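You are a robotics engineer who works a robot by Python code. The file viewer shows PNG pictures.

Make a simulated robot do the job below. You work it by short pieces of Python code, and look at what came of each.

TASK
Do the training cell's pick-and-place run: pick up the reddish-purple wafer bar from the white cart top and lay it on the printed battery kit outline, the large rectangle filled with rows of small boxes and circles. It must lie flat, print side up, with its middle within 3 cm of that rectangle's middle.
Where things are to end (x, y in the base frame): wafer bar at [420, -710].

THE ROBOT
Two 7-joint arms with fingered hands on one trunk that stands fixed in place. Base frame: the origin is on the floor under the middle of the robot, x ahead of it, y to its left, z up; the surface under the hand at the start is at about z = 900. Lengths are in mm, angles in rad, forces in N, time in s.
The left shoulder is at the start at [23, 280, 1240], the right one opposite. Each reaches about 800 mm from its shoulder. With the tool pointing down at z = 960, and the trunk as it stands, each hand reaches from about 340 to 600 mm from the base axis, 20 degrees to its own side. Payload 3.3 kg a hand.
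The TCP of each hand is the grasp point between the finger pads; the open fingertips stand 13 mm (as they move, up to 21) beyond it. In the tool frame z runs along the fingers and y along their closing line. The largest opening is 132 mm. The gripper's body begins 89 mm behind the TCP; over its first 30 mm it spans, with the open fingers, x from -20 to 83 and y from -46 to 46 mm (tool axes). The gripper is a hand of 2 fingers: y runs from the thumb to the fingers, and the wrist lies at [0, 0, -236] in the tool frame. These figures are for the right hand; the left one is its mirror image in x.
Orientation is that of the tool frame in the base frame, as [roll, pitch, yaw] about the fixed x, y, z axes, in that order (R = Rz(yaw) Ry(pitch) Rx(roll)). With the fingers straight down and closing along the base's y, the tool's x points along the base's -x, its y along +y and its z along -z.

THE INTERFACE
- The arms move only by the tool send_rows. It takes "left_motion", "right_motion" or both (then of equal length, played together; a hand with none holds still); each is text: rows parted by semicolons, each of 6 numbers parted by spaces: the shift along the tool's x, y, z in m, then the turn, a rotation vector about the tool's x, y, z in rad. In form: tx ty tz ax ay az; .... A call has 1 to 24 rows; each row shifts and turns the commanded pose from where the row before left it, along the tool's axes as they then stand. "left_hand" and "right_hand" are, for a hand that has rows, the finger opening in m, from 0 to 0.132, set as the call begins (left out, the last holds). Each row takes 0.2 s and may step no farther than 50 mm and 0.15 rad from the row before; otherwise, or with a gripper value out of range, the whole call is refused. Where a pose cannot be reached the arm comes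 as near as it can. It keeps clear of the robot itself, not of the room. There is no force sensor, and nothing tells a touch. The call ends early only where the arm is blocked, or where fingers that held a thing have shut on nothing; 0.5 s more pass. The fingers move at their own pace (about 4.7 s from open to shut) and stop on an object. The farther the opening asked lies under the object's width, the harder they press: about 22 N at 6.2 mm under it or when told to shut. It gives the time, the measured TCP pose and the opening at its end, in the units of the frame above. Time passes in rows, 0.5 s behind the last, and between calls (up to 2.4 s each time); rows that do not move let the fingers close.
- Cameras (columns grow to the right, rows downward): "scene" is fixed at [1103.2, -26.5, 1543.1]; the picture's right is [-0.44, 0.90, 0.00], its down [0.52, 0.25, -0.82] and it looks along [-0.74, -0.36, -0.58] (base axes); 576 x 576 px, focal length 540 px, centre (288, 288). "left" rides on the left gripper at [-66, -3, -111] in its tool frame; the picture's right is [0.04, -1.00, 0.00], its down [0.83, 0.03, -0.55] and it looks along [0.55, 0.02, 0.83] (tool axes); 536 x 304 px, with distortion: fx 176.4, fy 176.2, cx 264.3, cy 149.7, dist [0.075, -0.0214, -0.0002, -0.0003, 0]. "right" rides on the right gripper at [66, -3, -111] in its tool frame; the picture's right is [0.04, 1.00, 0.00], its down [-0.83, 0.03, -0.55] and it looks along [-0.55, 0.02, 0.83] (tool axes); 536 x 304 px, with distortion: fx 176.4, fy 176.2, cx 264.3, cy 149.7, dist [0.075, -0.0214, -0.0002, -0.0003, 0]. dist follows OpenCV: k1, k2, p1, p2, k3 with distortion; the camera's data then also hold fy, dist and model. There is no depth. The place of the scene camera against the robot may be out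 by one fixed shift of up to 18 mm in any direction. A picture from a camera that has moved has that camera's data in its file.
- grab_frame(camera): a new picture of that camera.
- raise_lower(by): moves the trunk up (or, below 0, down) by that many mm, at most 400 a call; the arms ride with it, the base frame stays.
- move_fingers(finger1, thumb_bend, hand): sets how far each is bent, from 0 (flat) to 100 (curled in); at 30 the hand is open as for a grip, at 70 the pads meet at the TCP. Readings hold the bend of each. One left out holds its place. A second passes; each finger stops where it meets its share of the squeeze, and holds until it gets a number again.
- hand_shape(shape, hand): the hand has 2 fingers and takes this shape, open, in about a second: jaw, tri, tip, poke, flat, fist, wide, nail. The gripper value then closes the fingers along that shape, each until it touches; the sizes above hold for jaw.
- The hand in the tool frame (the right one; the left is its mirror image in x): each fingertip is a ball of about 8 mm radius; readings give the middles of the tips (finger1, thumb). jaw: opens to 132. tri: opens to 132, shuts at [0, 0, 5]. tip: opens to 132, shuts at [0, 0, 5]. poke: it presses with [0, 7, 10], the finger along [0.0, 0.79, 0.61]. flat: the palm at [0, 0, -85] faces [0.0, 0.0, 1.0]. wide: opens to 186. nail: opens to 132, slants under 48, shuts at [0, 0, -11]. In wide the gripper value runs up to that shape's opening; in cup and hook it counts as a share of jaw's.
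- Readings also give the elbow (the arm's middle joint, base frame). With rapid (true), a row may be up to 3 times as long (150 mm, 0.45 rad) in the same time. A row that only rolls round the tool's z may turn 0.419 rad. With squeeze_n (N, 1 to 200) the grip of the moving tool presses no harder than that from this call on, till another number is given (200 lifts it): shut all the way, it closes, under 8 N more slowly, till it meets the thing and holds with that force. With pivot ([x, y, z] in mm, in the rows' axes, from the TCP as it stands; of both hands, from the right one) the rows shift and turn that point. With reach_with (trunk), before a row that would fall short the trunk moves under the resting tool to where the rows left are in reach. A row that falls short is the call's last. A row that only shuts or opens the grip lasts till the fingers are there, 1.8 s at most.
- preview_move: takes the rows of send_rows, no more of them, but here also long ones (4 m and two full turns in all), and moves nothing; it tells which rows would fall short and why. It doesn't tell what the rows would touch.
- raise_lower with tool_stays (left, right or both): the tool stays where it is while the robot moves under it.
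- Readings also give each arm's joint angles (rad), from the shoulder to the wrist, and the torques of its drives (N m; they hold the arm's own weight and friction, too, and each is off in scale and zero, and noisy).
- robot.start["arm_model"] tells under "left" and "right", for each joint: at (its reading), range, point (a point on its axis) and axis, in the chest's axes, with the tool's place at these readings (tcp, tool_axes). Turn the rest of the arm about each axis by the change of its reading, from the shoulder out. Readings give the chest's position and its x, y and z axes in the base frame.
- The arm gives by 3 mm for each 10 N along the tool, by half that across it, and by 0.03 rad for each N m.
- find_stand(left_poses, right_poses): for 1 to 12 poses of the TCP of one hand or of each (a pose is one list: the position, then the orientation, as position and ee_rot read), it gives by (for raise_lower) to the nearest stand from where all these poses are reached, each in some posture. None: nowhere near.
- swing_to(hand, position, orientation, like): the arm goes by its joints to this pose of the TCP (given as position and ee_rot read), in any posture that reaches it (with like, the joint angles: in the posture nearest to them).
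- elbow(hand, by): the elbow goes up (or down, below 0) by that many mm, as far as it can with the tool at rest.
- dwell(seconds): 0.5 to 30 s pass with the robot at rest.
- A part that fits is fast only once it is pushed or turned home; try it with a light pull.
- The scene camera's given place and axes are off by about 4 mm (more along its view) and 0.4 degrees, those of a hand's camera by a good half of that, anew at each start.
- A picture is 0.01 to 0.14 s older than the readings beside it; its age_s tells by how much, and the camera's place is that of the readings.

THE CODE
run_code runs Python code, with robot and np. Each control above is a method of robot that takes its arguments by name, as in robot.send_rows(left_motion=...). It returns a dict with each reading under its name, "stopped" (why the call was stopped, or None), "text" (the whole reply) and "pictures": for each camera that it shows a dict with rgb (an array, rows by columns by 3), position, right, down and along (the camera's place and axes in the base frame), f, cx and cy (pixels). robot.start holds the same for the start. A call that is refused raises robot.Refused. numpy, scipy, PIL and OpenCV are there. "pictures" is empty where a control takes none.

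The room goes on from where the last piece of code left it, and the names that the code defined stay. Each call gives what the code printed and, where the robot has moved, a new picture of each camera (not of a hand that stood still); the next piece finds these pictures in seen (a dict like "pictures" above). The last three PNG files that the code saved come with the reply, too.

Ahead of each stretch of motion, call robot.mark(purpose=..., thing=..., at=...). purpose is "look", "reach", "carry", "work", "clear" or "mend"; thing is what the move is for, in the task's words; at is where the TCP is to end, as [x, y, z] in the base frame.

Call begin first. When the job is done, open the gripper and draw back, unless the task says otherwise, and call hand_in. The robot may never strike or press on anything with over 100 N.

Request:
begin()

```text
The code runs in /workdir/runs/start0.
time_s: 0.0
left_position: [283.5, -19.3, 1110.0]
left_ee_rot: [3.139, -0.002, 3.14]
left_gripper_width: 132.1
left_shape: jaw
left_bend: [30.0, 30.0]
left_fingertips: [[0.0, 74.7, 5.2], [-0.2, -75.0, 5.7]]
left_joint angles: [2.222, -0.208, -1.55, 1.541, -1.461, 0.621, -1.351]
left_joint torques: [10.04, 4.33, 4.42, -2.23, -0.02, -0.06, -0.08]
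left_elbow: [248.2, 189.6, 1407.8]
right_position: [361.7, -439.1, 1180.8]
right_ee_rot: [3.139, -0.001, 3.141]
right_gripper_width: 131.6
right_shape: jaw
right_bend: [30.0, 30.0]
right_fingertips: [[0.4, 74.4, 4.7], [-0.1, -74.5, 5.2]]
right_joint angles: [-0.363, 2.555, 0.408, 1.529, -1.405, 0.892, 0.445]
right_joint torques: [12.78, 5.16, 4.22, -3.83, -0.1, 0.0, 0.0]
right_elbow: [139.2, -431.9, 1460.1]
trunk travel left (down, up): [-522.0, 239.0]
chest position: [7.8, -2.0, 1240.1]
chest axes: [[0.9998, 0.0002, -0.0184], [-0.0002, 1.0, 0.002], [0.0184, -0.002, 0.9998]]
at 0 s; pictures: scene, right, left
```

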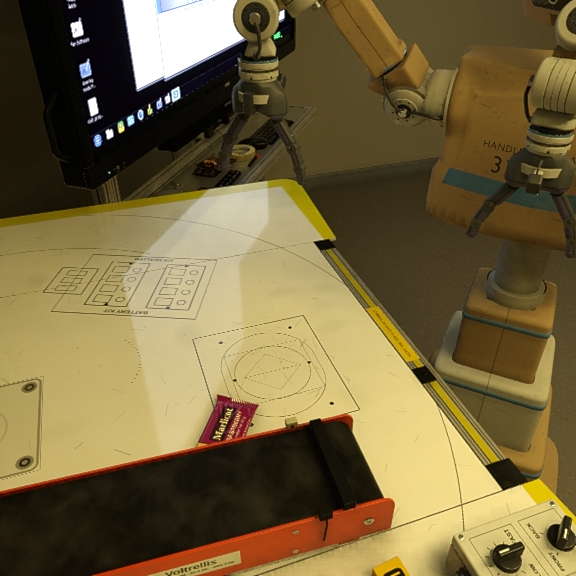

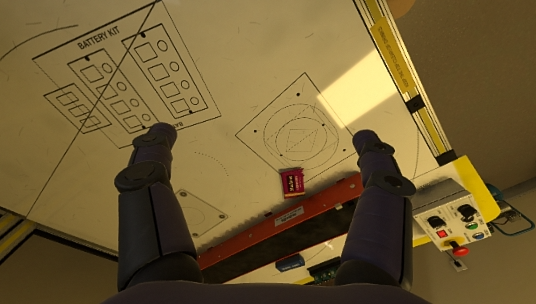

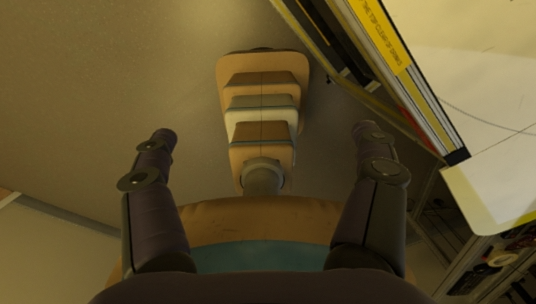

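```python
from PIL import Image
import cv2
P=robot.start['pictures']
for k,v in P.items():
    print(k,{a:(b if a!='rgb' else b.shape) for a,b in v.items()})
print(robot.start['arm_model'])
def crop(pic,box,s,name):
    im=Image.fromarray(pic['rgb']).crop(box); im=im.resize((im.width*s,im.height*s),Image.BICUBIC); im.save(name)
crop(P['scene'],(170,370,290,470),8,'a.png')
crop(P['right'],(250,140,340,230),10,'b.png')
crop(P['scene'],(20,220,260,350),4,'c.png')
```

```text
scene {'position': array([1103.2,  -26.5, 1543.1]), 'right': array([-0.4379,  0.899 ,  0.    ]), 'down': array([ 0.5173,  0.2519, -0.8179]), 'along': array([-0.7353, -0.3582, -0.5754]), 'f': 540.5, 'cx': 288.0, 'cy': 288.0, 'age_s': 0.046, 'rgb': (576, 576, 3)}
right {'position': array([ 295.3, -441.8, 1290.8]), 'right': array([-0.0412,  0.9992,  0.0016]), 'down': array([0.833 , 0.0334, 0.5522]), 'along': array([ 0.5517,  0.0241, -0.8337]), 'f': 176.4, 'cx': 264.3, 'cy': 149.7, 'fy': 176.2, 'dist': array([ 0.075 , -0.0214, -0.0002, -0.0003,  0.    ]), 'model': 'radial', 'age_s': 0.029, 'rgb': (304, 536, 3)}
left {'position': array([ 348.4,  -23.3, 1220.2]), 'right': array([-4.060e-02, -9.992e-01, -3.000e-04]), 'down': array([-0.8313,  0.0337,  0.5548]), 'along': array([-0.5543,  0.0227, -0.832 ]), 'f': 176.4, 'cx': 264.3, 'cy': 149.7, 'fy': 176.2, 'dist': array([ 0.075 , -0.0214, -0.0002, -0.0003,  0.    ]), 'model': 'radial', 'age_s': 0.021, 'rgb': (304, 536, 3)}
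{'left': {'at': [2.22146, -0.20822, -1.5502, 1.54095, -1.46119, 0.62099, -1.35036], 'range': [[-1.15192, 2.96706], [-0.40143, 2.56563], [-2.56563, 2.56563], [0.03491, 2.51327], [-1.46608, 1.46608], [-2.00713, 2.00713], [-3.00197, 3.00197]], 'point': [[16.1, 216.7, 0.5], [16.1, 282.7, 0.3], [83.9, 264.8, 52.4], [237.2, 195.2, 170.7], [229.0, -4.7, 169.9], [270.4, -13.8, 113.2], [271.5, -14.0, 58.2]], 'axis': [[0.0, -1.0, 0.002], [-0.6082, 0.0016, 0.7938], [-0.7767, 0.2055, -0.5955], [0.6047, -0.0218, -0.7962], [-0.7816, 0.1761, -0.5984], [0.2185, 0.9758, 0.0018], [-0.0204, 0.0027, 0.9998]], 'slides': [False, False, False, False, False, False, False], 'tcp': [275.2, -14.5, -123.1], 'tool_axes': [[-0.9998, -0.0001, -0.0204], [0.0, 1.0, -0.0027], [0.0204, -0.0027, -0.9998]]}, 'right': {'at': [-0.36216, 2.55569, 0.40841, 1.52961, -1.40482, 0.89204, 0.44454], 'range': [[-1.15192, 2.96706], [-0.40143, 2.56563], [-2.56563, 2.56563], [0.03491, 2.51327], [-1.46608, 1.46608], [-2.00713, 2.00713], [-3.00197, 3.00197]], 'point': [[16.1, -211.6, 1.3], [16.1, -277.7, 1.5], [41.6, -325.9, 69.7], [127.8, -428.9, 225.6], [322.7, -384.0, 231.0], [347.2, -433.8, 187.2], [348.4, -434.0, 132.2]], 'axis': [[0.0, -1.0, 0.002], [-0.9362, 0.0007, 0.3513], [0.2927, -0.5514, 0.7812], [-0.1935, 0.7659, 0.6131], [0.2539, -0.5645, 0.7854], [0.9027, 0.43, 0.0172], [0.0204, -0.003, -0.9998]], 'slides': [False, False, False, False, False, False, False], 'tcp': [352.1, -434.5, -49.1], 'tool_axes': [[-0.9998, 0.0002, -0.0204], [0.0002, 1.0, -0.003], [0.0204, -0.003, -0.9998]]}}
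at 0 s; pictures: a.png, b.png, c.png
```

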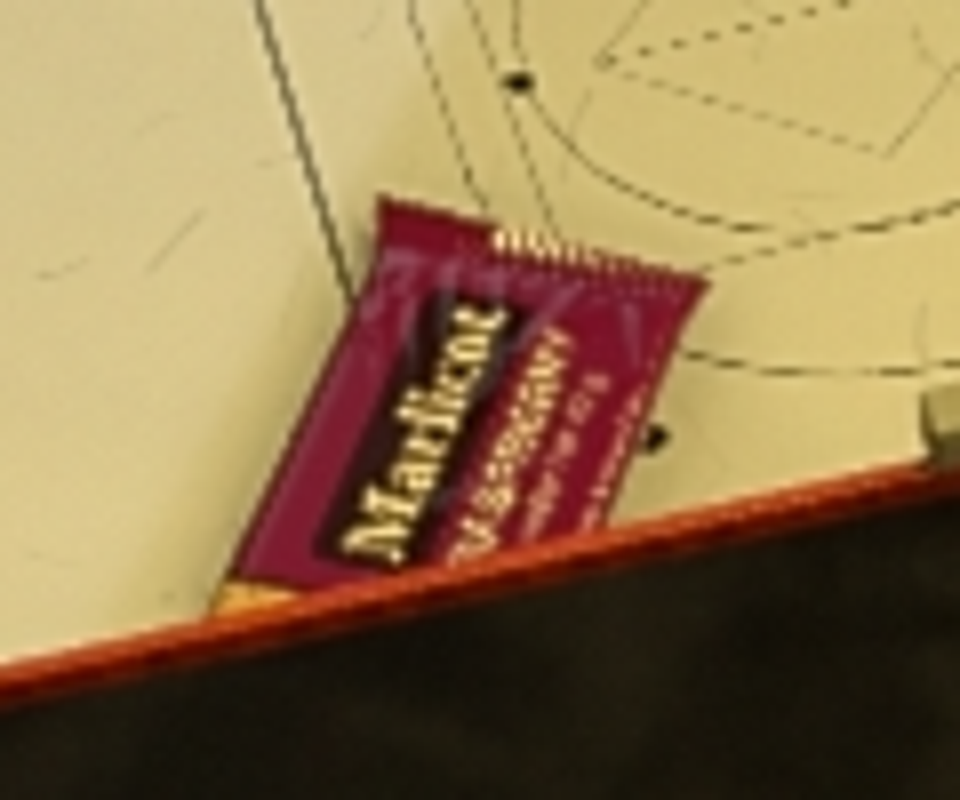

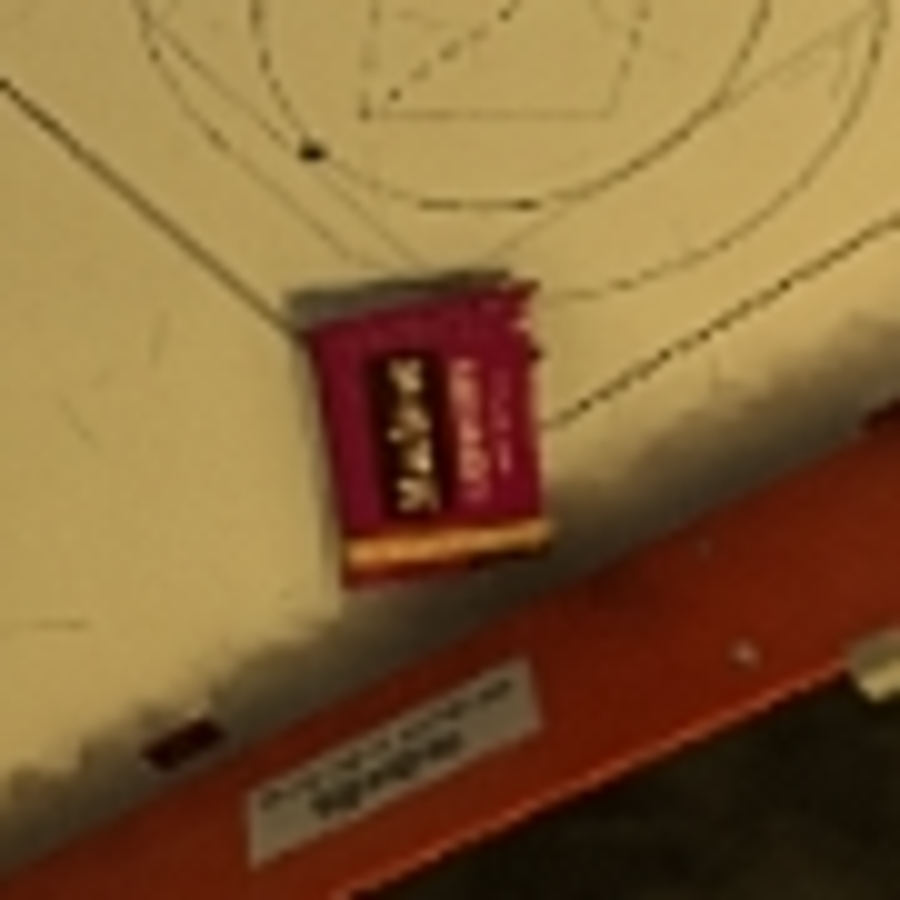

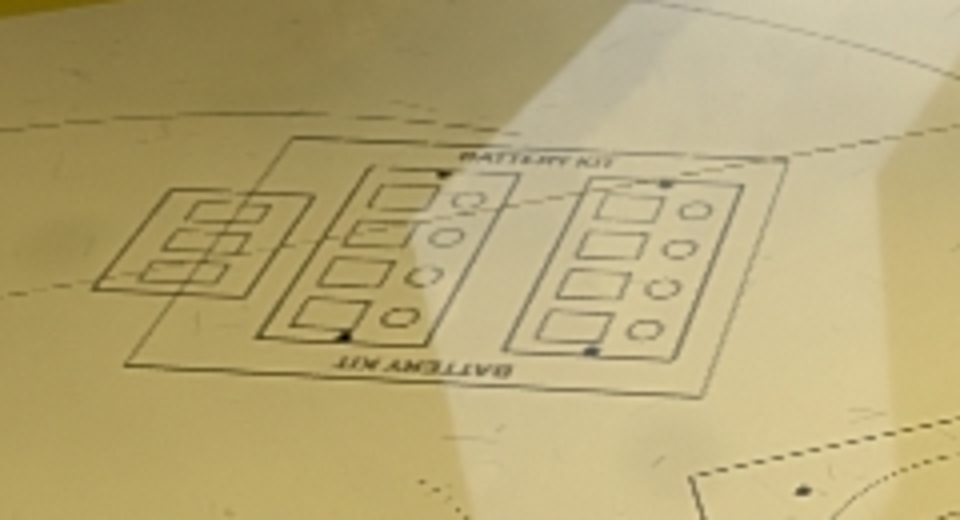

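```python
def ray(p,uv):
    u,v=uv
    if 'dist' in p:
        K=np.array([[p['f'],0,p['cx']],[0,p['fy'],p['cy']],[0,0,1]])
        xy=cv2.undistortPointsIter(np.array([[[u,v]]],float),K,np.array(p['dist']),None,None,(3,100,1e-9))[0,0]
    else: xy=((u-p['cx'])/p['f'],(v-p['cy'])/p['f'])
    d=xy[0]*np.array(p['right'])+xy[1]*np.array(p['down'])+np.array(p['along'])
    return np.array(p['position'],float),d/np.linalg.norm(d)
def onz(p,uv,z):
    o,d=ray(p,uv); return o+d*(z-o[2])/d[2]
def tri(*obs):
    A=np.zeros((3,3));b=np.zeros(3);R=[]
    for p,uv in obs:
        o,d=ray(p,uv);M=np.eye(3)-np.outer(d,d);A+=M;b+=M@o;R.append((M,o))
    X=np.linalg.solve(A,b);return X.round(1),[round(float(np.linalg.norm(M@(X-o))),1) for M,o in R]
def proj(p,X):
    X=np.atleast_2d(X)-np.array(p['position']); x=X@p['right']/(X@p['along']); y=X@p['down']/(X@p['along'])
    if 'dist' in p:
        k1,k2,p1,p2,k3=p['dist'];r2=x*x+y*y;g=1+k1*r2+k2*r2*r2
        x,y=x*g+2*p1*x*y+p2*(r2+2*x*x),y*g+p1*(r2+2*y*y)+2*p2*x*y
    return np.c_[p['cx']+p['f']*x,p['cy']+p.get('fy',p['f'])*y]
S=P['scene'];Rr=P['right']
crop(Rr,(20,0,240,160),5,'a.png')
crop(Rr,(220,60,380,220),6,'b.png')
crop(S,(180,300,380,460),5,'c.png')
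sa=lambda x,y:(170+x/8-.5,370+y/8-.5); rb=lambda x,y:(250+x/10-.5,140+y/10-.5)
print('dot',tri((S,sa(517,82)),(Rr,rb(312,152))))
print('c1',tri((S,sa(380,197)),(Rr,rb(303,330))))
print('c2',tri((S,sa(712,277)),(Rr,rb(538,283))))
print('band',tri((S,sa(228,580)),(Rr,rb(345,540))))
```

```text
dot (array([ 564.5, -387. ,  906.1]), [0.7, 0.7])
c1 (array([ 615.1, -386.5,  920. ]), [1.3, 1.3])
c2 (array([ 600.2, -322. ,  913.8]), [0.4, 0.4])
band (array([ 702.5, -365. ,  914.4]), [0.7, 0.7])
at 0 s; pictures: a.png, b.png, c.png
```

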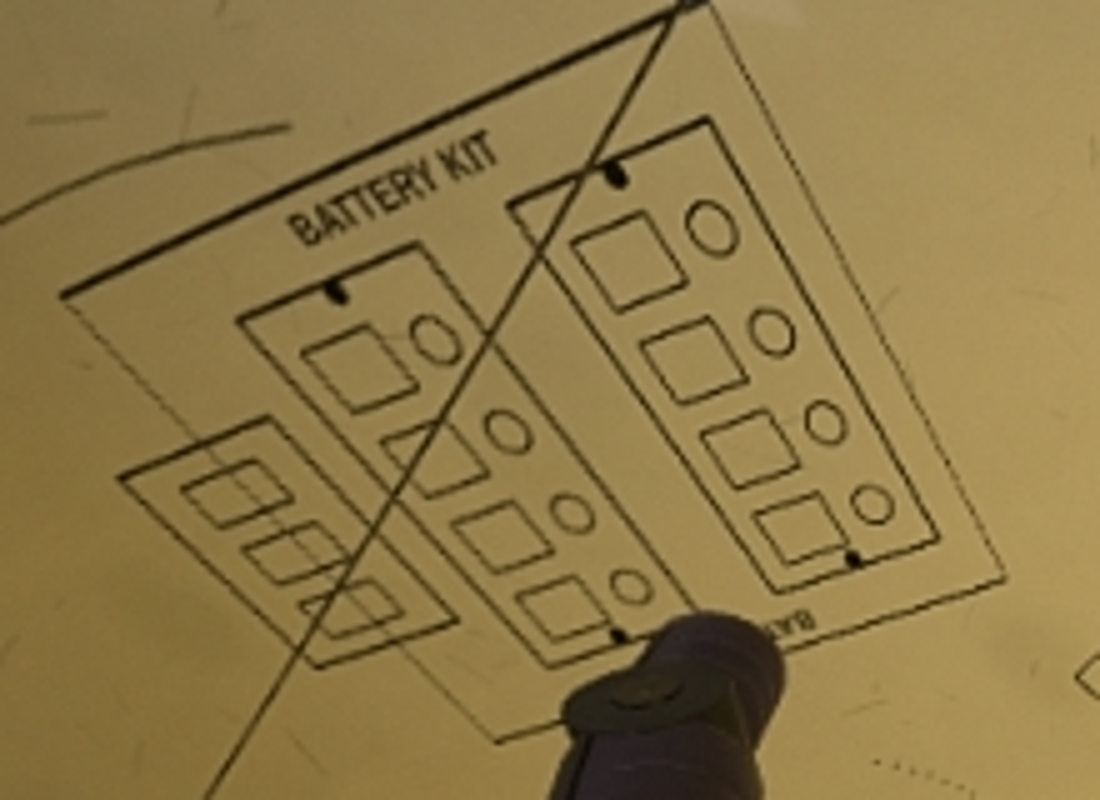

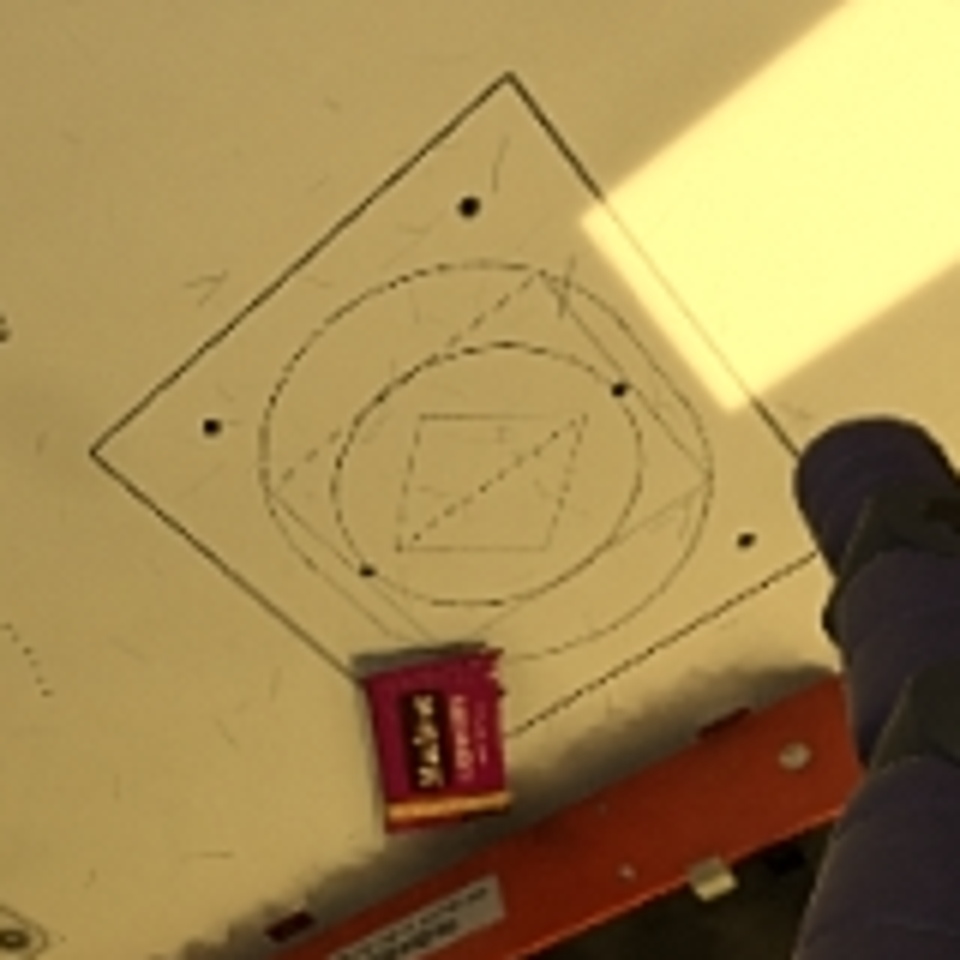

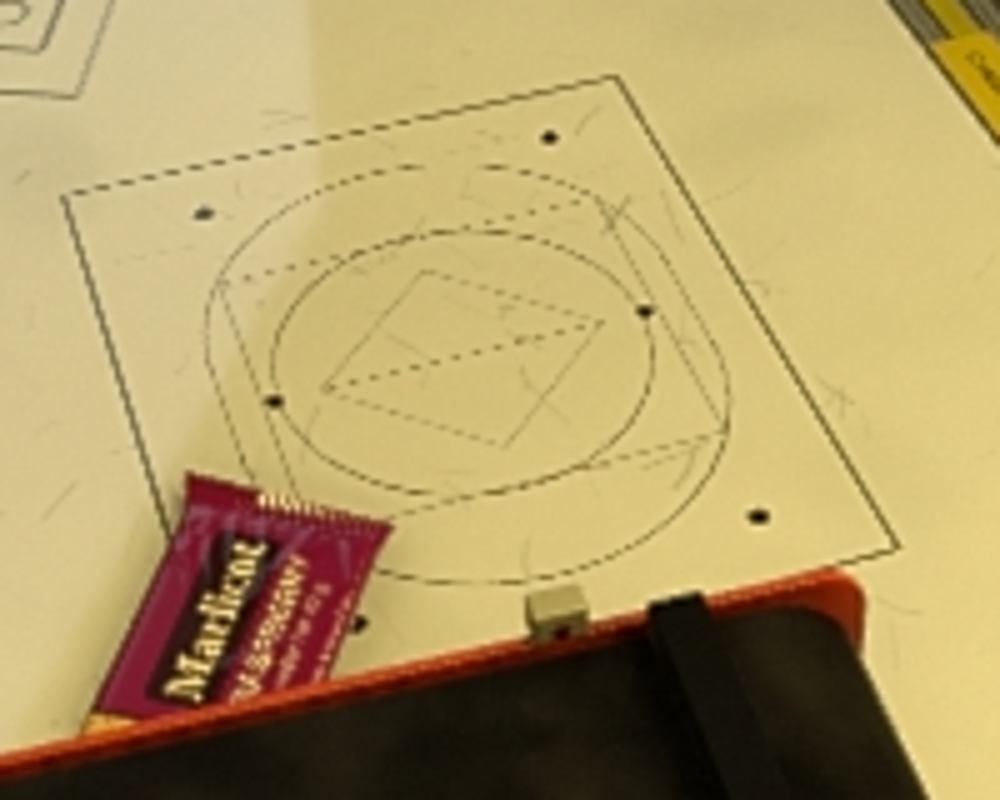

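```python
f=lambda x0,y0,s:(lambda x,y:(x0+x/s-.5,y0+y/s-.5))
ra=f(20,0,5); rb2=f(220,60,6); sc=f(180,300,5); sk=f(20,220,4)
pairs={'sq1':(sc(63,197),rb2(91,453)),'sq2':(sc(616,75),rb2(509,73)),'d1':(sc(204,213),rb2(211,427)),'d2':(sc(549,137),rb2(469,206)),
'd3':(sc(644,311),rb2(618,389)),'d4':(sc(274,401),rb2(367,571)),'d5':(sc(759,516),rb2(745,540)),
'k1':(sk(292,137),ra(61,296)),'k2':(sk(790,158),ra(706,-3)),'k3':(sk(704,397),ra(1006,578)),'k4':(sk(125,364),ra(497,742)),
'kd1':(sk(443,175),ra(336,292)),'kd2':(sk(665,184),ra(616,174)),'kd3':(sk(591,351),ra(853,559)),'kd4':(sk(345,337),ra(618,635))}
for k,(a,b) in pairs.items(): print(k,tri((S,a),(Rr,b)),onz(S,a,900).round(),onz(Rr,b,900).round())
for z in (900,910,915):
    print(z,[onz(Rr,rb(*q),z).round() for q in [(303,330),(538,283),(552,548),(343,590)]])
print('sensor',tri((S,sc(556,600)),(Rr,rb2(712,880))))
for q in [(0,870),(400,665),(900,430)]: print('wall bottom',onz(Rr,rb(*q),905).round())
for z in (950,960,970,980):
    print(z,[onz(Rr,rb(*q),z).round() for q in [(340,895),(845,665)]],[onz(S,sa(*q),z).round() for q in [(0,668),(930,455)]])
```

```text
sq1 (array([ 509.4, -506.7,  906.9]), [1.3, 1.3]) [ 503. -513.  900.] [ 513. -507.  900.]
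sq2 (array([ 359.1, -358.4,  908.3]), [0.6, 0.6]) [ 349. -362.  900.] [ 361. -357.  900.]
d1 (array([ 494.9, -457. ,  907.2]), [0.6, 0.6]) [ 488. -462.  900.] [ 498. -457.  900.]
d2 (array([ 402.7, -365.2,  907.6]), [0.1, 0.1]) [ 394. -369.  900.] [ 405. -364.  900.]
d3 (array([ 472. , -295.6,  906.4]), [0.3, 0.3]) [ 465. -298.  900.] [ 475. -293.  900.]
d4 (array([ 564.3, -387. ,  906.1]), [0.6, 0.6]) [ 559. -391.  900.] [ 568. -386.  900.]
d5 (array([ 541.2, -225.1,  905.5]), [0.6, 0.6]) [ 536. -226.  900.] [ 545. -223.  900.]
k1 (array([ 365.2, -871.3,  907.8]), [2.3, 2.3]) [ 354. -885.  900.] [ 366. -877.  900.]
k2 (array([ 265.3, -607.7,  911.8]), [0.5, 0.5]) [ 250. -619.  900.] [ 264. -612.  900.]
k3 (array([ 458.2, -534.9,  907.3]), [0.4, 0.4]) [ 451. -541.  900.] [ 461. -536.  900.]
k4 (array([ 560.3, -796.7,  907.1]), [2.9, 2.9]) [ 553. -810.  900.] [ 563. -799.  900.]
kd1 (array([ 358.5, -770.5,  907.5]), [1.9, 1.9]) [ 349. -782.  900.] [ 359. -774.  900.]
kd2 (array([ 314.7, -655. ,  909.3]), [1.7, 1.7]) [ 303. -667.  900.] [ 315. -658.  900.]
kd3 (array([ 452.8, -602.8,  907.7]), [1.4, 1.4]) [ 445. -612.  900.] [ 455. -605.  900.]
kd4 (array([ 496.5, -717.7,  907.4]), [1.8, 1.8]) [ 489. -728.  900.] [ 499. -721.  900.]
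900 [array([ 631., -382.,  900.]), array([ 611., -317.,  900.]), array([ 718., -296.,  900.]), array([ 741., -360.,  900.])]
910 [array([ 623., -384.,  910.]), array([ 603., -320.,  910.]), array([ 707., -300.,  910.]), array([ 729., -362.,  910.])]
915 [array([ 619., -385.,  915.]), array([ 599., -322.,  915.]), array([ 702., -301.,  915.]), array([ 723., -363.,  915.])]
sensor (array([ 663.4, -236.4,  986.5]), [0.4, 0.4])
wall bottom [ 886. -470.  905.]
wall bottom [ 770. -339.  905.]
wall bottom [ 658. -204.  905.]
950 [array([ 826., -357.,  950.]), array([ 707., -223.,  950.])] [array([ 757., -370.,  950.]), array([ 649., -251.,  950.])]
960 [array([ 811., -360.,  960.]), array([ 695., -230.,  960.])] [array([ 763., -365.,  960.]), array([ 657., -248.,  960.])]
970 [array([ 795., -362.,  970.]), array([ 683., -236.,  970.])] [array([ 769., -359.,  970.]), array([ 664., -244.,  970.])]
980 [array([ 779., -365.,  980.]), array([ 671., -243.,  980.])] [array([ 775., -353.,  980.]), array([ 672., -240.,  980.])]
at 0 s; pictures: none, as the robot has not moved
```

```python
from scipy.spatial.transform import Rotation as Rot
R0=np.diag([-1.,1,-1])
def Rtool(yaw,lean=0):
    # lean>0: fingers point outward along the heading
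    return Rot.from_euler('z',yaw,degrees=True).as_matrix()@Rot.from_euler('y',-lean,degrees=True).as_matrix()@R0
def eul(R): return Rot.from_matrix(R).as_euler('xyz').tolist()
for lean in (0,10,20,30):
    g=[660,-342,910]+eul(Rtool(13,lean)); g2=[650,-345,1010]+eul(Rtool(13,lean))
    print(lean,Rtool(13,lean)[:,2].round(2))
    for ps in ([g],[g,g2]):
        r=robot.find_stand(right_poses=ps); print('  ',r['text'])
    for yaw in (13,-20,-45,-69):
        p=[417,-708,910]+eul(Rtool(yaw,lean)); p2=[417,-708,990]+eul(Rtool(yaw,lean))
        r=robot.find_stand(right_poses=[g,g2,p,p2]); print('  ',yaw,r['text'])
```

```text
0 [ 0.  0. -1.]
   by: None
   by: None
   13 by: None
   -20 by: None
   -45 by: None
   -69 by: None
10 [ 0.17  0.04 -0.98]
   by: None
   by: None
   13 by: None
   -20 by: None
   -45 by: None
   -69 by: None
20 [ 0.33  0.08 -0.94]
   by: None
   by: None
   13 by: None
   -20 by: None
   -45 by: None
   -69 by: None
30 [ 0.49  0.11 -0.87]
   by: -200.0
   by: -100.0
   13 by: -100.0
   -20 by: -100.0
   -45 by: -100.0
   -69 by: -100.0
at 0 s; pictures: scene
```

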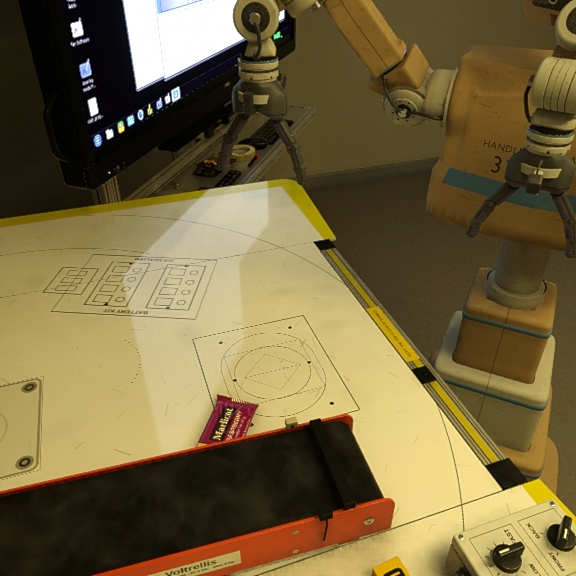

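```python
st=robot.start
def pose(r): return np.array(r['right_position'],float),Rot.from_euler('xyz',r['right_ee_rot']).as_matrix()
def rows_from(p,R,wps):
    out=[]
    for q,Q in wps:
        t=R.T@(np.array(q)-p)/1000; a=Rot.from_matrix(R.T@Q).as_rotvec()
        out.append(' '.join('%.5f'%v for v in np.r_[t,a])); p=np.array(q,float);R=Q
    return '; '.join(out)
def line(p,R,q,Q,n):
    a=Rot.from_matrix(R.T@Q).as_rotvec()
    return [(p+(np.array(q)-p)*s,R@Rot.from_rotvec(a*s).as_matrix()) for s in np.arange(1,n+1)/n]
p0,Rs=pose(st)
for lean in (24,27,30,33,36,40):
    Q=Rtool(13,lean); g=np.array([660,-342,910.]); pre=g-Q[:,2]*100
    w=line(p0,Rs,pre,Q,8)+line(pre,Q,g,Q,4)
    r=robot.preview_move(right_motion=rows_from(p0,Rs,w)); print(lean,r['text'])
    print('   ',robot.find_stand(right_poses=[list(g)+eul(Q),list(pre)+eul(Q)])['text'])
```

```text
24 right hand would fall short: row 7, 8, 9, 10, 11, 12 (row 7: joint 1, 2 at its end (1 is at the shoulder); short by 20.0 mm and 0.017 rad; another posture of the arm reaches the last pose; with reach_with the robot looks for a place from which the rows are in reach)
right fingertips at the last pose, as now bent (base frame): [[644.0, -269.0, 906.0], [678.0, -413.0, 907.0]]
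    by: None
27 right hand would fall short: row 8, 9, 10, 11, 12 (row 8: joint 1, 2 at its end (1 is at the shoulder); short by 26.0 mm and 0.035 rad; another posture of the arm reaches the last pose; with reach_with the robot looks for a place from which the rows are in reach)
right fingertips at the last pose, as now bent (base frame): [[645.0, -269.0, 907.0], [678.0, -413.0, 907.0]]
    by: -100.0
30 right hand would fall short: row 9, 10, 11, 12 (row 9: joint 1, 2 at its end (1 is at the shoulder); short by 25.0 mm and 0.0 rad; another posture of the arm reaches the last pose; with reach_with the robot looks for a place from which the rows are in reach)
right fingertips at the last pose, as now bent (base frame): [[645.0, -269.0, 907.0], [678.0, -413.0, 907.0]]
    by: -100.0
33 right hand would fall short: row 9, 10, 11, 12 (row 9: joint 1, 2 at its end (1 is at the shoulder); short by 10.0 mm and 0.0 rad; another posture of the arm reaches the last pose; with reach_with the robot looks for a place from which the rows are in reach)
right fingertips at the last pose, as now bent (base frame): [[645.0, -269.0, 907.0], [678.0, -413.0, 907.0]]
    by: -100.0
36 right hand would fall short: row 10, 11, 12 (row 10: joint 1, 2 at its end (1 is at the shoulder); short by 25.0 mm and 0.0 rad; another posture of the arm reaches the last pose; with reach_with the robot looks for a place from which the rows are in reach)
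right fingertips at the last pose, as now bent (base frame): [[645.0, -269.0, 907.0], [679.0, -413.0, 908.0]]
    by: -100.0
40 right hand would fall short: row 10, 11, 12 (row 10: joint 1, 2 at its end (1 is at the shoulder); short by 17.0 mm and 0.0 rad; another posture of the arm reaches the last pose; with reach_with the robot looks for a place from which the rows are in reach)
right fingertips at the last pose, as now bent (base frame): [[645.0, -269.0, 907.0], [679.0, -413.0, 908.0]]
    by: -200.0
at 0 s; pictures: scene
```

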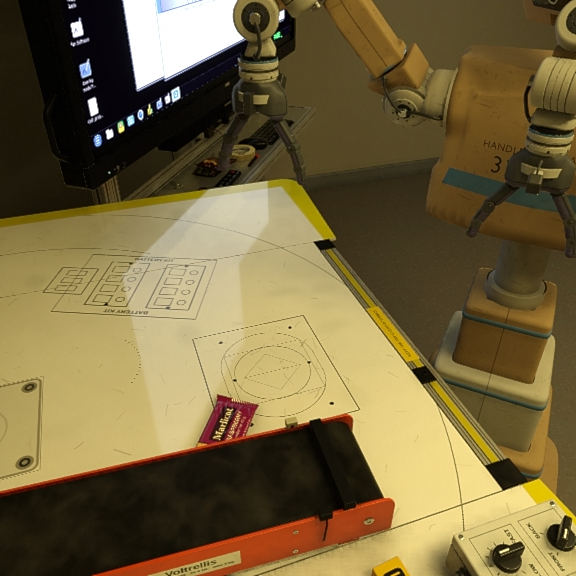

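```python
from scipy.optimize import least_squares
M=st['arm_model']['right']; q0=np.array(M['at']); rng=np.array(M['range']); PT=np.array(M['point']); AX=np.array(M['axis']); AX/=np.linalg.norm(AX,axis=1)[:,None]
print([k for k in st.keys()])
cp=np.array(st['chest position']); CA=np.array(st['chest axes']).T
def fk(q,dz=0,full=False):
    R=np.eye(3);t=np.zeros(3);pts=[]
    for i in range(7):
        pts.append(R@PT[i]+t)
        Ri=Rot.from_rotvec(AX[i]*(q[i]-q0[i])).as_matrix()
        t=t+R@(PT[i]-Ri@PT[i]);R=R@Ri
    c=cp+[0,0,dz]
    p=c+CA@(R@np.array(M['tcp'])+t);Q=CA@R@np.array(M['tool_axes']).T
    if full: return p,Q,np.array([c+CA@x for x in pts])
    return p,Q
print(fk(q0,full=True))
def ik(p,Q,qs,dz=0,w=0.0):
    def res(q):
        a,B=fk(q,dz); return np.r_[(a-p)/100,Rot.from_matrix(Q.T@B).as_rotvec()*3,w*(q-qs)]
    s=least_squares(res,np.clip(qs,rng[:,0]+1e-3,rng[:,1]-1e-3),bounds=(rng[:,0],rng[:,1]),max_nfev=80)
    return s.x,np.linalg.norm(s.fun[:6])
np.set_printoptions(precision=2,suppress=True,linewidth=170)
rs=np.random.RandomState(0)
for dz in (0,-100):
  for lean in (25,30):
    print('dz',dz,'lean',lean)
    sols=[]
    for i in range(25):
        q,e=ik(np.array([660,-342,910.]),Rtool(13,lean),rs.uniform(rng[:,0],rng[:,1]),dz)
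        if e<1e-2: sols.append(q)
    for q in sorted(sols,key=lambda q:q[2]): print(q,fk(q,dz,True)[2][3])
```

```text
['stopped', 'text', 'time_s', 'left_position', 'left_ee_rot', 'left_gripper_width', 'left_shape', 'left_bend', 'left_fingertips', 'left_joint angles', 'left_joint torques', 'left_elbow', 'right_position', 'right_ee_rot', 'right_gripper_width', 'right_shape', 'right_bend', 'right_fingertips', 'right_joint angles', 'right_joint torques', 'right_elbow', 'trunk travel left (down, up)', 'chest position', 'chest axes', 'pictures', 'arm_model']
(array([ 359.01304, -436.33138, 1183.66218]), array([[-9.99975440e-01, -5.52400000e-05,  2.00020000e-03],
       [ 4.08400000e-05,  1.00000604e+00, -9.96320000e-04],
       [-1.99920000e-03, -1.00308000e-03, -9.99981400e-01]]), array([[  23.96302, -213.59938, 1240.6803 ],
       [  23.97992, -279.69978, 1240.74806],
       [  50.73934, -328.03108, 1308.36882],
       [ 139.81126, -431.32564, 1462.44556],
       [ 334.76266, -386.39746, 1464.34812],
       [ 358.4618 , -436.10496, 1420.00648],
       [ 358.6496 , -436.19472, 1364.995  ]]))
dz 0 lean 25
[ 1.31  0.2   0.02  0.12 -0.39 -0.99 -1.62] [ 306.24 -337.91 1191.08]
[ 1.31  0.2   0.02  0.13 -0.39 -0.99 -1.61] [ 306.08 -338.   1190.28]
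[ 1.31  0.2   0.02  0.14 -0.39 -0.99 -1.61] [ 305.86 -338.11 1189.18]
[ 1.3   0.2   0.02  0.14 -0.39 -1.   -1.61] [ 305.72 -338.17 1188.51]
[ 1.3   0.2   0.02  0.14 -0.39 -1.   -1.61] [ 305.68 -338.19 1188.33]
[ 1.3   0.2   0.02  0.14 -0.39 -1.   -1.61] [ 305.68 -338.19 1188.31]
[ 1.3   0.2   0.02  0.15 -0.4  -1.   -1.61] [ 305.59 -338.23 1187.9 ]
[ 1.3   0.2   0.02  0.16 -0.4  -1.   -1.6 ] [ 305.25 -338.35 1186.23]
[ 1.16  0.13  0.21  0.45 -0.14 -1.19 -1.89] [ 297.12 -322.96 1145.59]
[ 1.32  0.07  0.45  0.16  0.4  -1.01 -2.46] [ 310.03 -313.59 1190.24]
dz 0 lean 30
[ 1.55  0.33 -2.15  0.53 -0.65  0.38  0.31] [ 306.21 -352.01 1215.23]
[ 1.44  0.13 -2.09  0.04 -0.77  0.56  0.09] [ 310.38 -294.24 1183.33]
[ 1.45  0.16 -2.04  0.08 -0.78  0.51  0.06] [ 310.95 -299.5  1187.92]
[ 1.51  0.31 -2.    0.42 -0.75  0.35  0.16] [ 307.63 -342.88 1207.8 ]
[ 1.48  0.24 -1.92  0.24 -0.81  0.37  0.03] [ 310.37 -322.32 1199.59]
[ 1.48  0.24 -1.92  0.24 -0.81  0.37  0.03] [ 310.34 -322.69 1199.72]
[ 1.48  0.25 -1.92  0.27 -0.81  0.36  0.04] [ 310.01 -325.73 1200.78]
[ 1.34  0.27 -0.45  0.12 -0.8  -0.64 -1.07] [ 305.27 -346.18 1196.19]
[ 1.29  0.29 -0.39  0.23 -0.81 -0.71 -1.06] [ 301.04 -353.18 1182.74]
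[ 1.27  0.29 -0.37  0.25 -0.81 -0.73 -1.07] [ 300.01 -354.45 1179.51]
[ 1.27  0.3  -0.36  0.26 -0.81 -0.74 -1.07] [ 299.55 -354.95 1178.07]
[ 1.19  0.29 -0.19  0.39 -0.76 -0.88 -1.16] [ 293.27 -357.85 1157.64]
[ 1.07  0.22  0.09  0.58 -0.58 -1.1  -1.44] [ 284.42 -345.63 1125.16]
[ 1.02  0.14  0.24  0.68 -0.33 -1.2  -1.73] [ 280.94 -326.45 1109.15]
[1.51 0.16 2.46 0.27 0.81 0.36 2.07] [ 305.78 -344.02 1196.24]
[1.51 0.16 2.46 0.27 0.81 0.36 2.07] [ 305.76 -344.07 1196.19]
[1.51 0.16 2.46 0.27 0.81 0.36 2.07] [ 305.68 -344.25 1195.97]
[1.53 0.15 2.47 0.33 0.79 0.35 2.03] [ 307.65 -339.28 1201.84]
dz -100 lean 25
[ 1.8   0.23 -2.56  0.51 -0.61  0.76  0.58] [ 309.59 -330.56 1177.65]
[ 1.8   0.23 -2.56  0.5  -0.61  0.76  0.57] [ 309.72 -330.2  1177.17]
[ 1.77  0.21 -2.52  0.43 -0.68  0.77  0.5 ] [ 311.46 -324.49 1170.31]
[ 1.72  0.17 -2.49  0.29 -0.75  0.82  0.42] [ 314.22 -311.83 1156.57]
[ 1.72  0.17 -2.49  0.3  -0.75  0.82  0.42] [ 314.1  -312.55 1157.38]
[ 1.54  0.25 -0.14  0.06 -0.72 -1.06 -1.28] [ 308.3  -346.54 1155.26]
[ 1.53  0.25 -0.13  0.07 -0.73 -1.07 -1.28] [ 308.28 -346.91 1153.93]
[ 1.53  0.25 -0.13  0.07 -0.73 -1.07 -1.28] [ 308.28 -346.97 1153.71]
[ 1.53  0.25 -0.13  0.08 -0.73 -1.07 -1.27] [ 308.27 -347.05 1153.42]
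[ 1.46  0.25 -0.07  0.21 -0.76 -1.16 -1.25] [ 307.61 -350.59 1133.97]
[ 1.4   0.24  0.02  0.34 -0.73 -1.25 -1.29] [ 306.67 -350.12 1115.3 ]
[ 1.28  0.18  0.18  0.57 -0.52 -1.42 -1.52] [ 304.53 -336.15 1080.51]
dz -100 lean 30
[ 1.83  0.38 -2.28  0.73 -0.73  0.46  0.43] [ 298.89 -367.08 1188.82]
[ 1.68  0.26 -1.77  0.26 -1.08  0.29 -0.11] [ 311.82 -327.16 1161.14]
[ 1.68  0.26 -1.77  0.26 -1.08  0.28 -0.11] [ 311.79 -327.37 1161.17]
[ 1.68  0.27 -1.77  0.28 -1.08  0.28 -0.11] [ 311.3  -330.05 1161.61]
[ 1.68  0.27 -1.77  0.28 -1.08  0.28 -0.1 ] [ 311.16 -330.81 1161.73]
[ 1.54  0.31 -0.59  0.16 -1.08 -0.67 -0.8 ] [ 307.03 -352.29 1152.26]
[ 1.39  0.33 -0.24  0.39 -1.05 -0.98 -0.9 ] [ 302.   -366.53 1114.54]
[ 1.31  0.29 -0.02  0.52 -0.98 -1.16 -1.03] [ 299.78 -363.04 1090.56]
[ 1.15  0.02  0.27  0.86  0.34 -1.49 -2.34] [ 298.97 -293.49 1042.17]
[ 1.33 -0.04  0.44  0.6   0.9  -1.28 -2.92] [ 312.37 -279.44 1092.24]
[ 1.6   0.04  1.05  0.18  1.09 -0.67  3.  ] [ 313.49 -316.65 1159.04]
[ 1.6   0.04  1.05  0.18  1.09 -0.67  3.  ] [ 313.49 -316.65 1159.04]
[1.7  0.15 2.18 0.26 1.08 0.29 2.33] [ 308.54 -345.15 1156.91]
[1.7  0.15 2.18 0.25 1.08 0.29 2.33] [ 308.46 -345.57 1156.6 ]
[1.77 0.08 2.29 0.49 0.99 0.31 2.14] [ 310.93 -324.54 1174.89]
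[1.82 0.07 2.42 0.6  0.9  0.38 2.  ] [ 310.22 -319.59 1185.4 ]
[1.83 0.07 2.46 0.63 0.87 0.39 1.96] [ 309.84 -318.96 1188.25]
at 0 s; pictures: none, as the robot has not moved
```

```python
Qg=Rtool(13,30); tipc=np.array([662,-341,909.]); g=tipc-13*Qg[:,2]; pre=g-Qg[:,2]*130
print(g,pre)
sols=[]
for i in range(70):
    q,e=ik(pre,Qg,rs.uniform(rng[:,0],rng[:,1]))
    if e<1e-2 and all(np.abs(q-s).max()>.15 for s in sols): sols.append(q)
def swingpath(q):
    ps=np.array([fk(q0+(q-q0)*s)[0] for s in np.linspace(0,1,21)])
    d=(pre-p0)/np.linalg.norm(pre-p0); v=ps-p0; tt=np.clip(v@d,0,np.linalg.norm(pre-p0)); dev=np.linalg.norm(v-np.outer(tt,d),axis=1)
    return ps,dev.max()
for q in sorted(sols,key=lambda q:q[2]):
    ps,dev=swingpath(q); print(q,fk(q,0,True)[2][3].round(),'dev',round(dev),'minz',ps[:,2].min().round(),'mid',ps[10].round(),'dq',np.abs(q-q0).max().round(2))
print('cart corner',onz(S,(293,181),900),onz(S,(0,222),900))
for z in (950,1000,1050,1100): print(z,onz(S,(295,50),z),onz(S,(88,188),z))
```

```text
[ 655.67 -342.46  920.26] [ 592.33 -357.08 1032.84]
[ 2.02  0.68 -2.2   1.3  -0.82  0.2   0.49] [ 249. -446. 1327.] dev 224 minz 931.0 mid [ 351. -547.  976.] dq 2.61
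[ 1.82  0.74 -1.77  1.23 -1.09  0.03  0.3 ] [ 253. -455. 1289.] dev 227 minz 946.0 mid [ 344. -581. 1001.] dq 2.18
[ 1.73  0.74 -1.58  1.19 -1.18 -0.05  0.22] [ 255. -456. 1273.] dev 228 minz 952.0 mid [ 344. -593. 1010.] dq 2.09
[ 1.64  0.73 -1.39  1.16 -1.27 -0.15  0.15] [ 258. -454. 1258.] dev 230 minz 956.0 mid [ 346. -603. 1019.] dq 2.0
[ 1.56  0.72 -1.2   1.12 -1.35 -0.25  0.09] [ 261. -451. 1244.] dev 231 minz 960.0 mid [ 348. -612. 1026.] dq 1.92
[ 1.47  0.68 -0.99  1.07 -1.43 -0.38  0.01] [ 265. -445. 1228.] dev 234 minz 964.0 mid [ 352. -622. 1035.] dq 1.87
[ 1.04  0.15 -0.1   1.19  1.19 -1.89 -2.93] [ 285. -322. 1116.] dev 419 minz 1014.0 mid [ 485. -806. 1319.] dq 3.37
[ 0.98  0.12  0.02  1.3   0.86 -1.86 -2.67] [ 278. -316. 1100.] dev 391 minz 1019.0 mid [ 504. -773. 1291.] dq 3.12
[ 0.95  0.09  0.11  1.35  0.59 -1.84 -2.49] [ 274. -310. 1091.] dev 373 minz 1021.0 mid [ 511. -754. 1269.] dq 2.93
[ 0.96 -0.01  0.48  1.38 -0.38 -1.83 -1.83] [ 275. -291. 1091.] dev 323 minz 1024.0 mid [ 495. -719. 1203.] dq 2.73
[-1.02  2.52  0.7   1.34 -0.64  0.27  0.62] [ 248. -434. 1348.] dev 16 minz 1033.0 mid [ 486. -411. 1104.] dq 0.76
[ 1.08 -0.01  0.73  1.22 -1.11 -1.88 -1.3 ] [ 289. -295. 1119.] dev 305 minz 1015.0 mid [ 451. -721. 1169.] dq 2.77
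[ 1.16  0.02  0.83  1.07 -1.44 -1.93 -1.03] [ 297. -306. 1138.] dev 303 minz 1005.0 mid [ 423. -728. 1153.] dq 2.82
[-1.14  2.45  0.99  1.3  -0.86  0.18  0.47] [ 249. -447. 1323.] dev 6 minz 1033.0 mid [ 488. -399. 1102.] dq 0.78
[ 1.69 -0.22  1.47  1.06  1.46 -0.42  2.13] [ 312. -244. 1274.] dev 625 minz 978.0 mid [ 122. -815. 1603.] dq 2.86
[ 1.8  -0.22  1.72  1.12  1.34 -0.24  2.03] [ 309. -245. 1298.] dev 651 minz 966.0 mid [  48. -791. 1614.] dq 2.77
[ 1.98 -0.16  2.12  1.22  1.1   0.02  1.83] [ 299. -258. 1339.] dev 693 minz 935.0 mid [ -75. -739. 1612.] dq 2.71
[ 2.05 -0.11  2.28  1.26  0.98  0.11  1.73] [ 293. -268. 1354.] dev 707 minz 919.0 mid [-119. -715. 1605.] dq 2.67
[ 2.12 -0.05  2.45  1.3   0.82  0.2   1.62] [ 286. -282. 1370.] dev 722 minz 900.0 mid [-163. -685. 1595.] dq 2.61
cart corner [-206.   -648.24  900.  ] [  338.91 -1200.35   900.  ]
950 [-1566.09 -1287.02   950.  ] [  167.6  -1057.89   950.  ]
1000 [-1341.06 -1180.76  1000.  ] [ 246.47 -970.94 1000.  ]
1050 [-1116.03 -1074.49  1050.  ] [ 325.35 -883.99 1050.  ]
1100 [-891.   -968.23 1100.  ] [ 404.22 -797.04 1100.  ]
at 0 s; pictures: none, as the robot has not moved
```

```python
print('edge',onz(S,(335,245),900),onz(S,(520,475),900))
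qs=np.array([-1.05,2.5,0.7,1.0,-0.64,0.27,0.62])
from scipy.optimize import minimize
def best(p,Q,dz,qs):
    def con(x):
        a,B=fk(x[:7],dz); return np.r_[(a-p)/100,Rot.from_matrix(Q.T@B).as_rotvec()]
    s=minimize(lambda x:-x[7],np.r_[qs,0],method='SLSQP',constraints=[{'type':'eq','fun':con},{'type':'ineq','fun':lambda x:np.r_[x[:7]-rng[:,0]-x[7],rng[:,1]-x[:7]-x[7]]}],options={'maxiter':60})
    return s.x,s.success
for lean in (27,30,33,36):
  for dz in (-100,-150,-200,-250,-300):
    Q=Rtool(13,lean); gg=tipc-13*Q[:,2]
    q,e=ik(gg,Q,qs,dz); x,ok=best(gg,Q,dz,q)
    print(lean,dz,round(e*100,1),x,ok)
```

```text
edge [  76.76 -404.63  900.  ] [545.57  59.53 900.  ]
27 -100 42.1 [-1.27  2.83  0.67  0.68 -0.65  0.62  0.54 -0.27] True
27 -150 39.2 [-1.16  2.87  0.54  0.69 -0.6   0.75  0.64 -0.3 ] True
27 -200 44.2 [-1.07  2.91  0.36  0.67 -0.44  0.91  0.8  -0.35] True
27 -250 55.1 [-1.14  3.01  0.31  0.3  -0.56  1.19  0.7  -0.44] True
27 -300 69.0 [-1.11e+00  2.99e+00  1.02e-01  2.04e-01 -5.01e-03  1.36e+00  1.19e+00 -8.85e+13] False
30 -100 32.7 [-1.32  2.74  0.99  0.73 -0.84  0.4   0.33 -0.17] True
30 -150 28.6 [-1.19  2.78  0.82  0.74 -0.8   0.54  0.43 -0.21] True
30 -200 33.0 [-1.06  2.84  0.6   0.73 -0.68  0.74  0.58 -0.27] True
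30 -250 43.6 [-0.97  2.91  0.35  0.68 -0.44  0.94  0.81 -0.34] True
30 -300 57.5 [-1.13  2.92  0.01  0.17  0.48  1.31  1.62 -0.35] True
33 -100 23.9 [-1.25  2.67  0.87  0.93 -0.67  0.34  0.48 -0.1 ] True
33 -150 18.2 [-1.25  2.68  1.16  0.78 -0.97  0.3   0.24 -0.11] True
33 -200 21.8 [-1.1   2.75  0.89  0.77 -0.88  0.52  0.38 -0.18] True
33 -250 32.1 [-0.97  2.83  0.59  0.74 -0.69  0.77  0.59 -0.27] True
33 -300 45.9 [-0.89  2.91  0.29  0.67 -0.36  0.99  0.88 -0.35] True
36 -100 15.6 [-1.21  2.63  0.78  1.06 -0.55  0.28  0.57 -0.06] True
36 -150 8.1 [-1.19  2.61  1.02  0.98 -0.8   0.28  0.4  -0.04] True
36 -200 10.8 [-1.17  2.65  1.22  0.82 -1.03  0.28  0.23 -0.08] True
36 -250 20.7 [-1.    2.74  0.87  0.78 -0.89  0.55  0.4  -0.18] True
36 -300 34.4 [-0.88  2.85  0.52  0.74 -0.62  0.83  0.65 -0.28] True
at 0 s; pictures: none, as the robot has not moved
```

```python
for d in (130,180,220):
    pre=g-Qg[:,2]*d
    for seed in ([2.02,0.68,-2.2,1.3,-0.82,0.2,0.49],[1.82,0.74,-1.77,1.23,-1.09,0.03,0.3],[1.64,0.73,-1.39,1.16,-1.27,-0.15,0.15]):
        q,e=ik(pre,Qg,np.array(seed),0,0.01); ps,dev=swingpath(q)
        print(d,pre.round(),q,round(e,3),'dev',round(dev),'minz',ps[:,2].min().round(),'mid',ps[10].round())
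pre=g-Qg[:,2]*180
q,e=ik(pre,Qg,np.array([1.82,0.74,-1.77,1.23,-1.09,0.03,0.3]),0,0.01); qpre=q.copy()
for s in np.linspace(0,1,11):
    a,B,pts=fk(q0+(q-q0)*s,0,True); print(a.round(),B[:,2],(a+75*B[:,1]).round(),(a-75*B[:,1]).round(),pts[3].round())
for yaw in (-30,-69):
    Qp=Rtool(yaw,30); pl=np.array([416,-708,909])-13*Qp[:,2]; up=np.array([0,0,70])
    w=line(pre,Qg,g,Qg,4)+line(g,Qg,g+up,Qg,2)+line(g+up,Qg,pl+up,Qp,6)+line(pl+up,Qp,pl,Qp,2)
    q=qpre.copy();print(yaw)
    for a,B in w:
        q,e=ik(a,B,q,0,0.01); print(a.round(),q,round(e*100,1))
```

```text
130 [ 592. -357. 1033.] [ 2.02  0.68 -2.2   1.3  -0.82  0.2   0.49] 0.0 dev 224 minz 931.0 mid [ 351. -547.  976.]
130 [ 592. -357. 1033.] [ 1.82  0.74 -1.77  1.23 -1.09  0.03  0.3 ] 0.0 dev 227 minz 946.0 mid [ 344. -581. 1001.]
130 [ 592. -357. 1033.] [ 1.64  0.73 -1.39  1.16 -1.27 -0.15  0.15] 0.0 dev 230 minz 956.0 mid [ 346. -603. 1019.]
180 [ 568. -363. 1076.] [ 2.16  0.75 -2.19  1.42 -0.93  0.21  0.51] 0.0 dev 204 minz 969.0 mid [ 348. -538. 1000.]
180 [ 568. -363. 1076.] [ 1.93  0.81 -1.74  1.35 -1.2   0.04  0.35] 0.0 dev 207 minz 982.0 mid [ 338. -572. 1023.]
180 [ 568. -363. 1076.] [ 1.72  0.8  -1.35  1.28 -1.4  -0.13  0.23] 0.0 dev 210 minz 991.0 mid [ 337. -592. 1039.]
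220 [ 548. -367. 1111.] [ 2.26  0.79 -2.18  1.49 -1.01  0.24  0.52] 0.0 dev 189 minz 995.0 mid [ 344. -532. 1018.]
220 [ 548. -367. 1111.] [ 2.01  0.85 -1.71  1.41 -1.3   0.07  0.37] 0.0 dev 192 minz 1008.0 mid [ 333. -565. 1040.]
220 [ 548. -367. 1111.] [ 1.83  0.84 -1.39  1.36 -1.47 -0.07  0.29] 0.0 dev 194 minz 1015.0 mid [ 331. -581. 1052.]
[ 359. -436. 1184.] [ 0. -0. -1.] [ 359. -361. 1184.] [ 359. -511. 1184.] [ 140. -431. 1462.]
[ 337. -517. 1193.] [ 0.15  0.03 -0.99] [ 352. -444. 1198.] [ 323. -590. 1189.] [  83. -477. 1449.]
[ 312. -574. 1172.] [ 0.27  0.08 -0.96] [ 337. -505. 1185.] [ 287. -644. 1159.] [  38. -514. 1415.]
[ 299. -603. 1127.] [ 0.35  0.15 -0.93] [ 329. -538. 1149.] [ 269. -667. 1105.] [  13. -543. 1367.]
[ 308. -600. 1072.] [ 0.39  0.24 -0.89] [ 339. -539. 1102.] [ 277. -662. 1042.] [  10. -563. 1314.]
[ 338. -572. 1023.] [ 0.41  0.32 -0.86] [ 366. -512. 1059.] [ 310. -632.  988.] [  30. -571. 1267.]
[ 383. -526.  992.] [ 0.4   0.38 -0.83] [ 404. -465. 1030.] [ 361. -587.  954.] [  68. -569. 1234.]
[ 433. -472.  982.] [ 0.38  0.4  -0.83] [ 445. -408. 1019.] [ 420. -536.  945.] [ 116. -557. 1221.]
[ 482. -422.  993.] [ 0.37  0.37 -0.85] [ 483. -353. 1023.] [ 480. -490.  962.] [ 166. -535. 1231.]
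[ 527. -383. 1024.] [ 0.4   0.27 -0.87] [ 518. -311. 1042.] [ 536. -456. 1006.] [ 208. -506. 1262.]
[ 568. -363. 1076.] [ 0.49  0.11 -0.87] [ 551. -290. 1076.] [ 585. -436. 1076.] [ 234. -471. 1310.]
-30
[ 590. -358. 1037.] [ 1.83  0.75 -1.77  1.24 -1.1   0.03  0.3 ] 0.0
[ 612. -353.  998.] [ 1.74  0.67 -1.8   1.1  -0.99  0.05  0.25] 0.0
[ 634. -348.  959.] [ 1.64  0.55 -1.84  0.89 -0.89  0.1   0.19] 0.0
[ 656. -342.  920.] [ 1.55  0.37 -1.95  0.56 -0.78  0.27  0.16] 0.0
[ 656. -342.  955.] [ 1.63  0.4  -1.94  0.62 -0.85  0.26  0.17] 0.0
[ 656. -342.  990.] [ 1.7   0.41 -1.94  0.64 -0.92  0.28  0.17] 0.0
[ 615. -403.  990.] [ 1.75  0.69 -1.89  1.02 -0.94  0.08  0.3 ] 0.0
[ 574. -463.  990.] [ 1.78  0.9  -1.88  1.22 -0.98 -0.02  0.37] 0.0
[ 533. -524.  990.] [ 1.82  1.08 -1.88  1.33 -1.01 -0.07  0.4 ] 0.0
[ 492. -584.  990.] [ 1.85  1.23 -1.89  1.36 -1.04 -0.11  0.39] 0.0
[ 451. -644.  990.] [ 1.88  1.35 -1.89  1.33 -1.07 -0.12  0.35] 0.0
[ 410. -705.  990.] [ 1.91  1.44 -1.89  1.22 -1.09 -0.12  0.28] 0.0
[ 410. -705.  955.] [ 1.81  1.44 -1.94  1.23 -0.95 -0.09  0.32] 0.0
[ 410. -705.  920.] [ 1.7   1.42 -1.99  1.22 -0.8  -0.06  0.35] 0.0
-69
[ 590. -358. 1037.] [ 1.83  0.75 -1.77  1.24 -1.1   0.03  0.3 ] 0.0
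[ 612. -353.  998.] [ 1.74  0.67 -1.8   1.1  -0.99  0.05  0.25] 0.0
[ 634. -348.  959.] [ 1.64  0.55 -1.84  0.89 -0.89  0.1   0.19] 0.0
[ 656. -342.  920.] [ 1.55  0.37 -1.95  0.56 -0.78  0.27  0.16] 0.0
[ 656. -342.  955.] [ 1.63  0.4  -1.94  0.62 -0.85  0.26  0.17] 0.0
[ 656. -342.  990.] [ 1.7   0.41 -1.94  0.64 -0.92  0.28  0.17] 0.0
[ 615. -402.  990.] [ 1.75  0.67 -1.88  1.05 -0.97  0.    0.43] 0.0
[ 575. -462.  990.] [ 1.78  0.84 -1.86  1.24 -1.05 -0.15  0.64] 0.0
[ 535. -522.  990.] [ 1.8   0.97 -1.86  1.33 -1.14 -0.24  0.82] 0.0
[ 494. -582.  990.] [ 1.82  1.07 -1.87  1.34 -1.21 -0.31  0.96] 0.0
[ 454. -642.  990.] [ 1.84  1.14 -1.88  1.27 -1.27 -0.34  1.05] 0.0
[ 414. -702.  990.] [ 1.84  1.17 -1.9   1.1  -1.3  -0.34  1.1 ] 0.0
[ 414. -702.  955.] [ 1.75  1.17 -1.91  1.11 -1.2  -0.33  1.12] 0.0
[ 414. -702.  920.] [ 1.65  1.15 -1.93  1.09 -1.1  -0.32  1.14] 0.0
at 0 s; pictures: none, as the robot has not moved
```

```python
pre=g-Qg[:,2]*90
def ev(q):
    F=[fk(q0+(q-q0)*s) for s in np.linspace(0,1,13)]
    ps=np.array([f_[0] for f_ in F]); e=ps[-1]; Q=F[-1][1]
    L=np.linalg.norm(np.diff(ps,axis=0),axis=1).sum()+np.linalg.norm(e-pre)
    d=(e-ps[0]);n=np.linalg.norm(d);d=d/n; v=ps-ps[0]; dev=np.linalg.norm(v-np.outer(np.clip(v@d,0,n),d),axis=1).max()
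    ang=np.linalg.norm(Rot.from_matrix(Qg.T@Q).as_rotvec())
    tipz=min(a[2]-75*abs(B[2,1])-13 for a,B in F)
    return L,dev,min(e[2],ps[0,2])-ps[:,2].min(),ang,tipz,e,Q
def cost(q):
    L,dev,sink,ang,tipz,e,Q=ev(q)
    h=lambda x:max(0,x)**2
    return L+300*ang**2+h(dev-175)+h(sink-30)+h(990-tipz)+h(e[0]-560)+h(1050-e[2])
for seed in ([1.82,0.9,-1.77,1.23,-1.09,0.03,0.3],[1.6,1.0,-1.3,1.3,-1.3,0.0,0.3]):
    b=[(lo+.12,hi-.12) for lo,hi in rng]; b[1]=(0,1.2)
    s=minimize(cost,seed,method='L-BFGS-B',bounds=b,options={'maxiter':40})
    o=ev(s.x); print(s.x,np.array(o[:5]),o[5],o[6][:,2],o[6][:,1])
```

```text
[-0.26  1.2   0.86  2.11 -1.35  0.    0.07] [ 375.34   22.3     0.      0.37 1057.94] [ 398.12 -449.05 1078.88] [ 0.72  0.29 -0.63] [-0.3   0.95  0.09]
[-0.26  1.2   0.86  2.11 -1.35  0.    0.07] [ 375.34   22.3     0.      0.37 1057.94] [ 398.12 -449.05 1078.88] [ 0.72  0.29 -0.63] [-0.3   0.95  0.09]
at 0 s; pictures: none, as the robot has not moved
```

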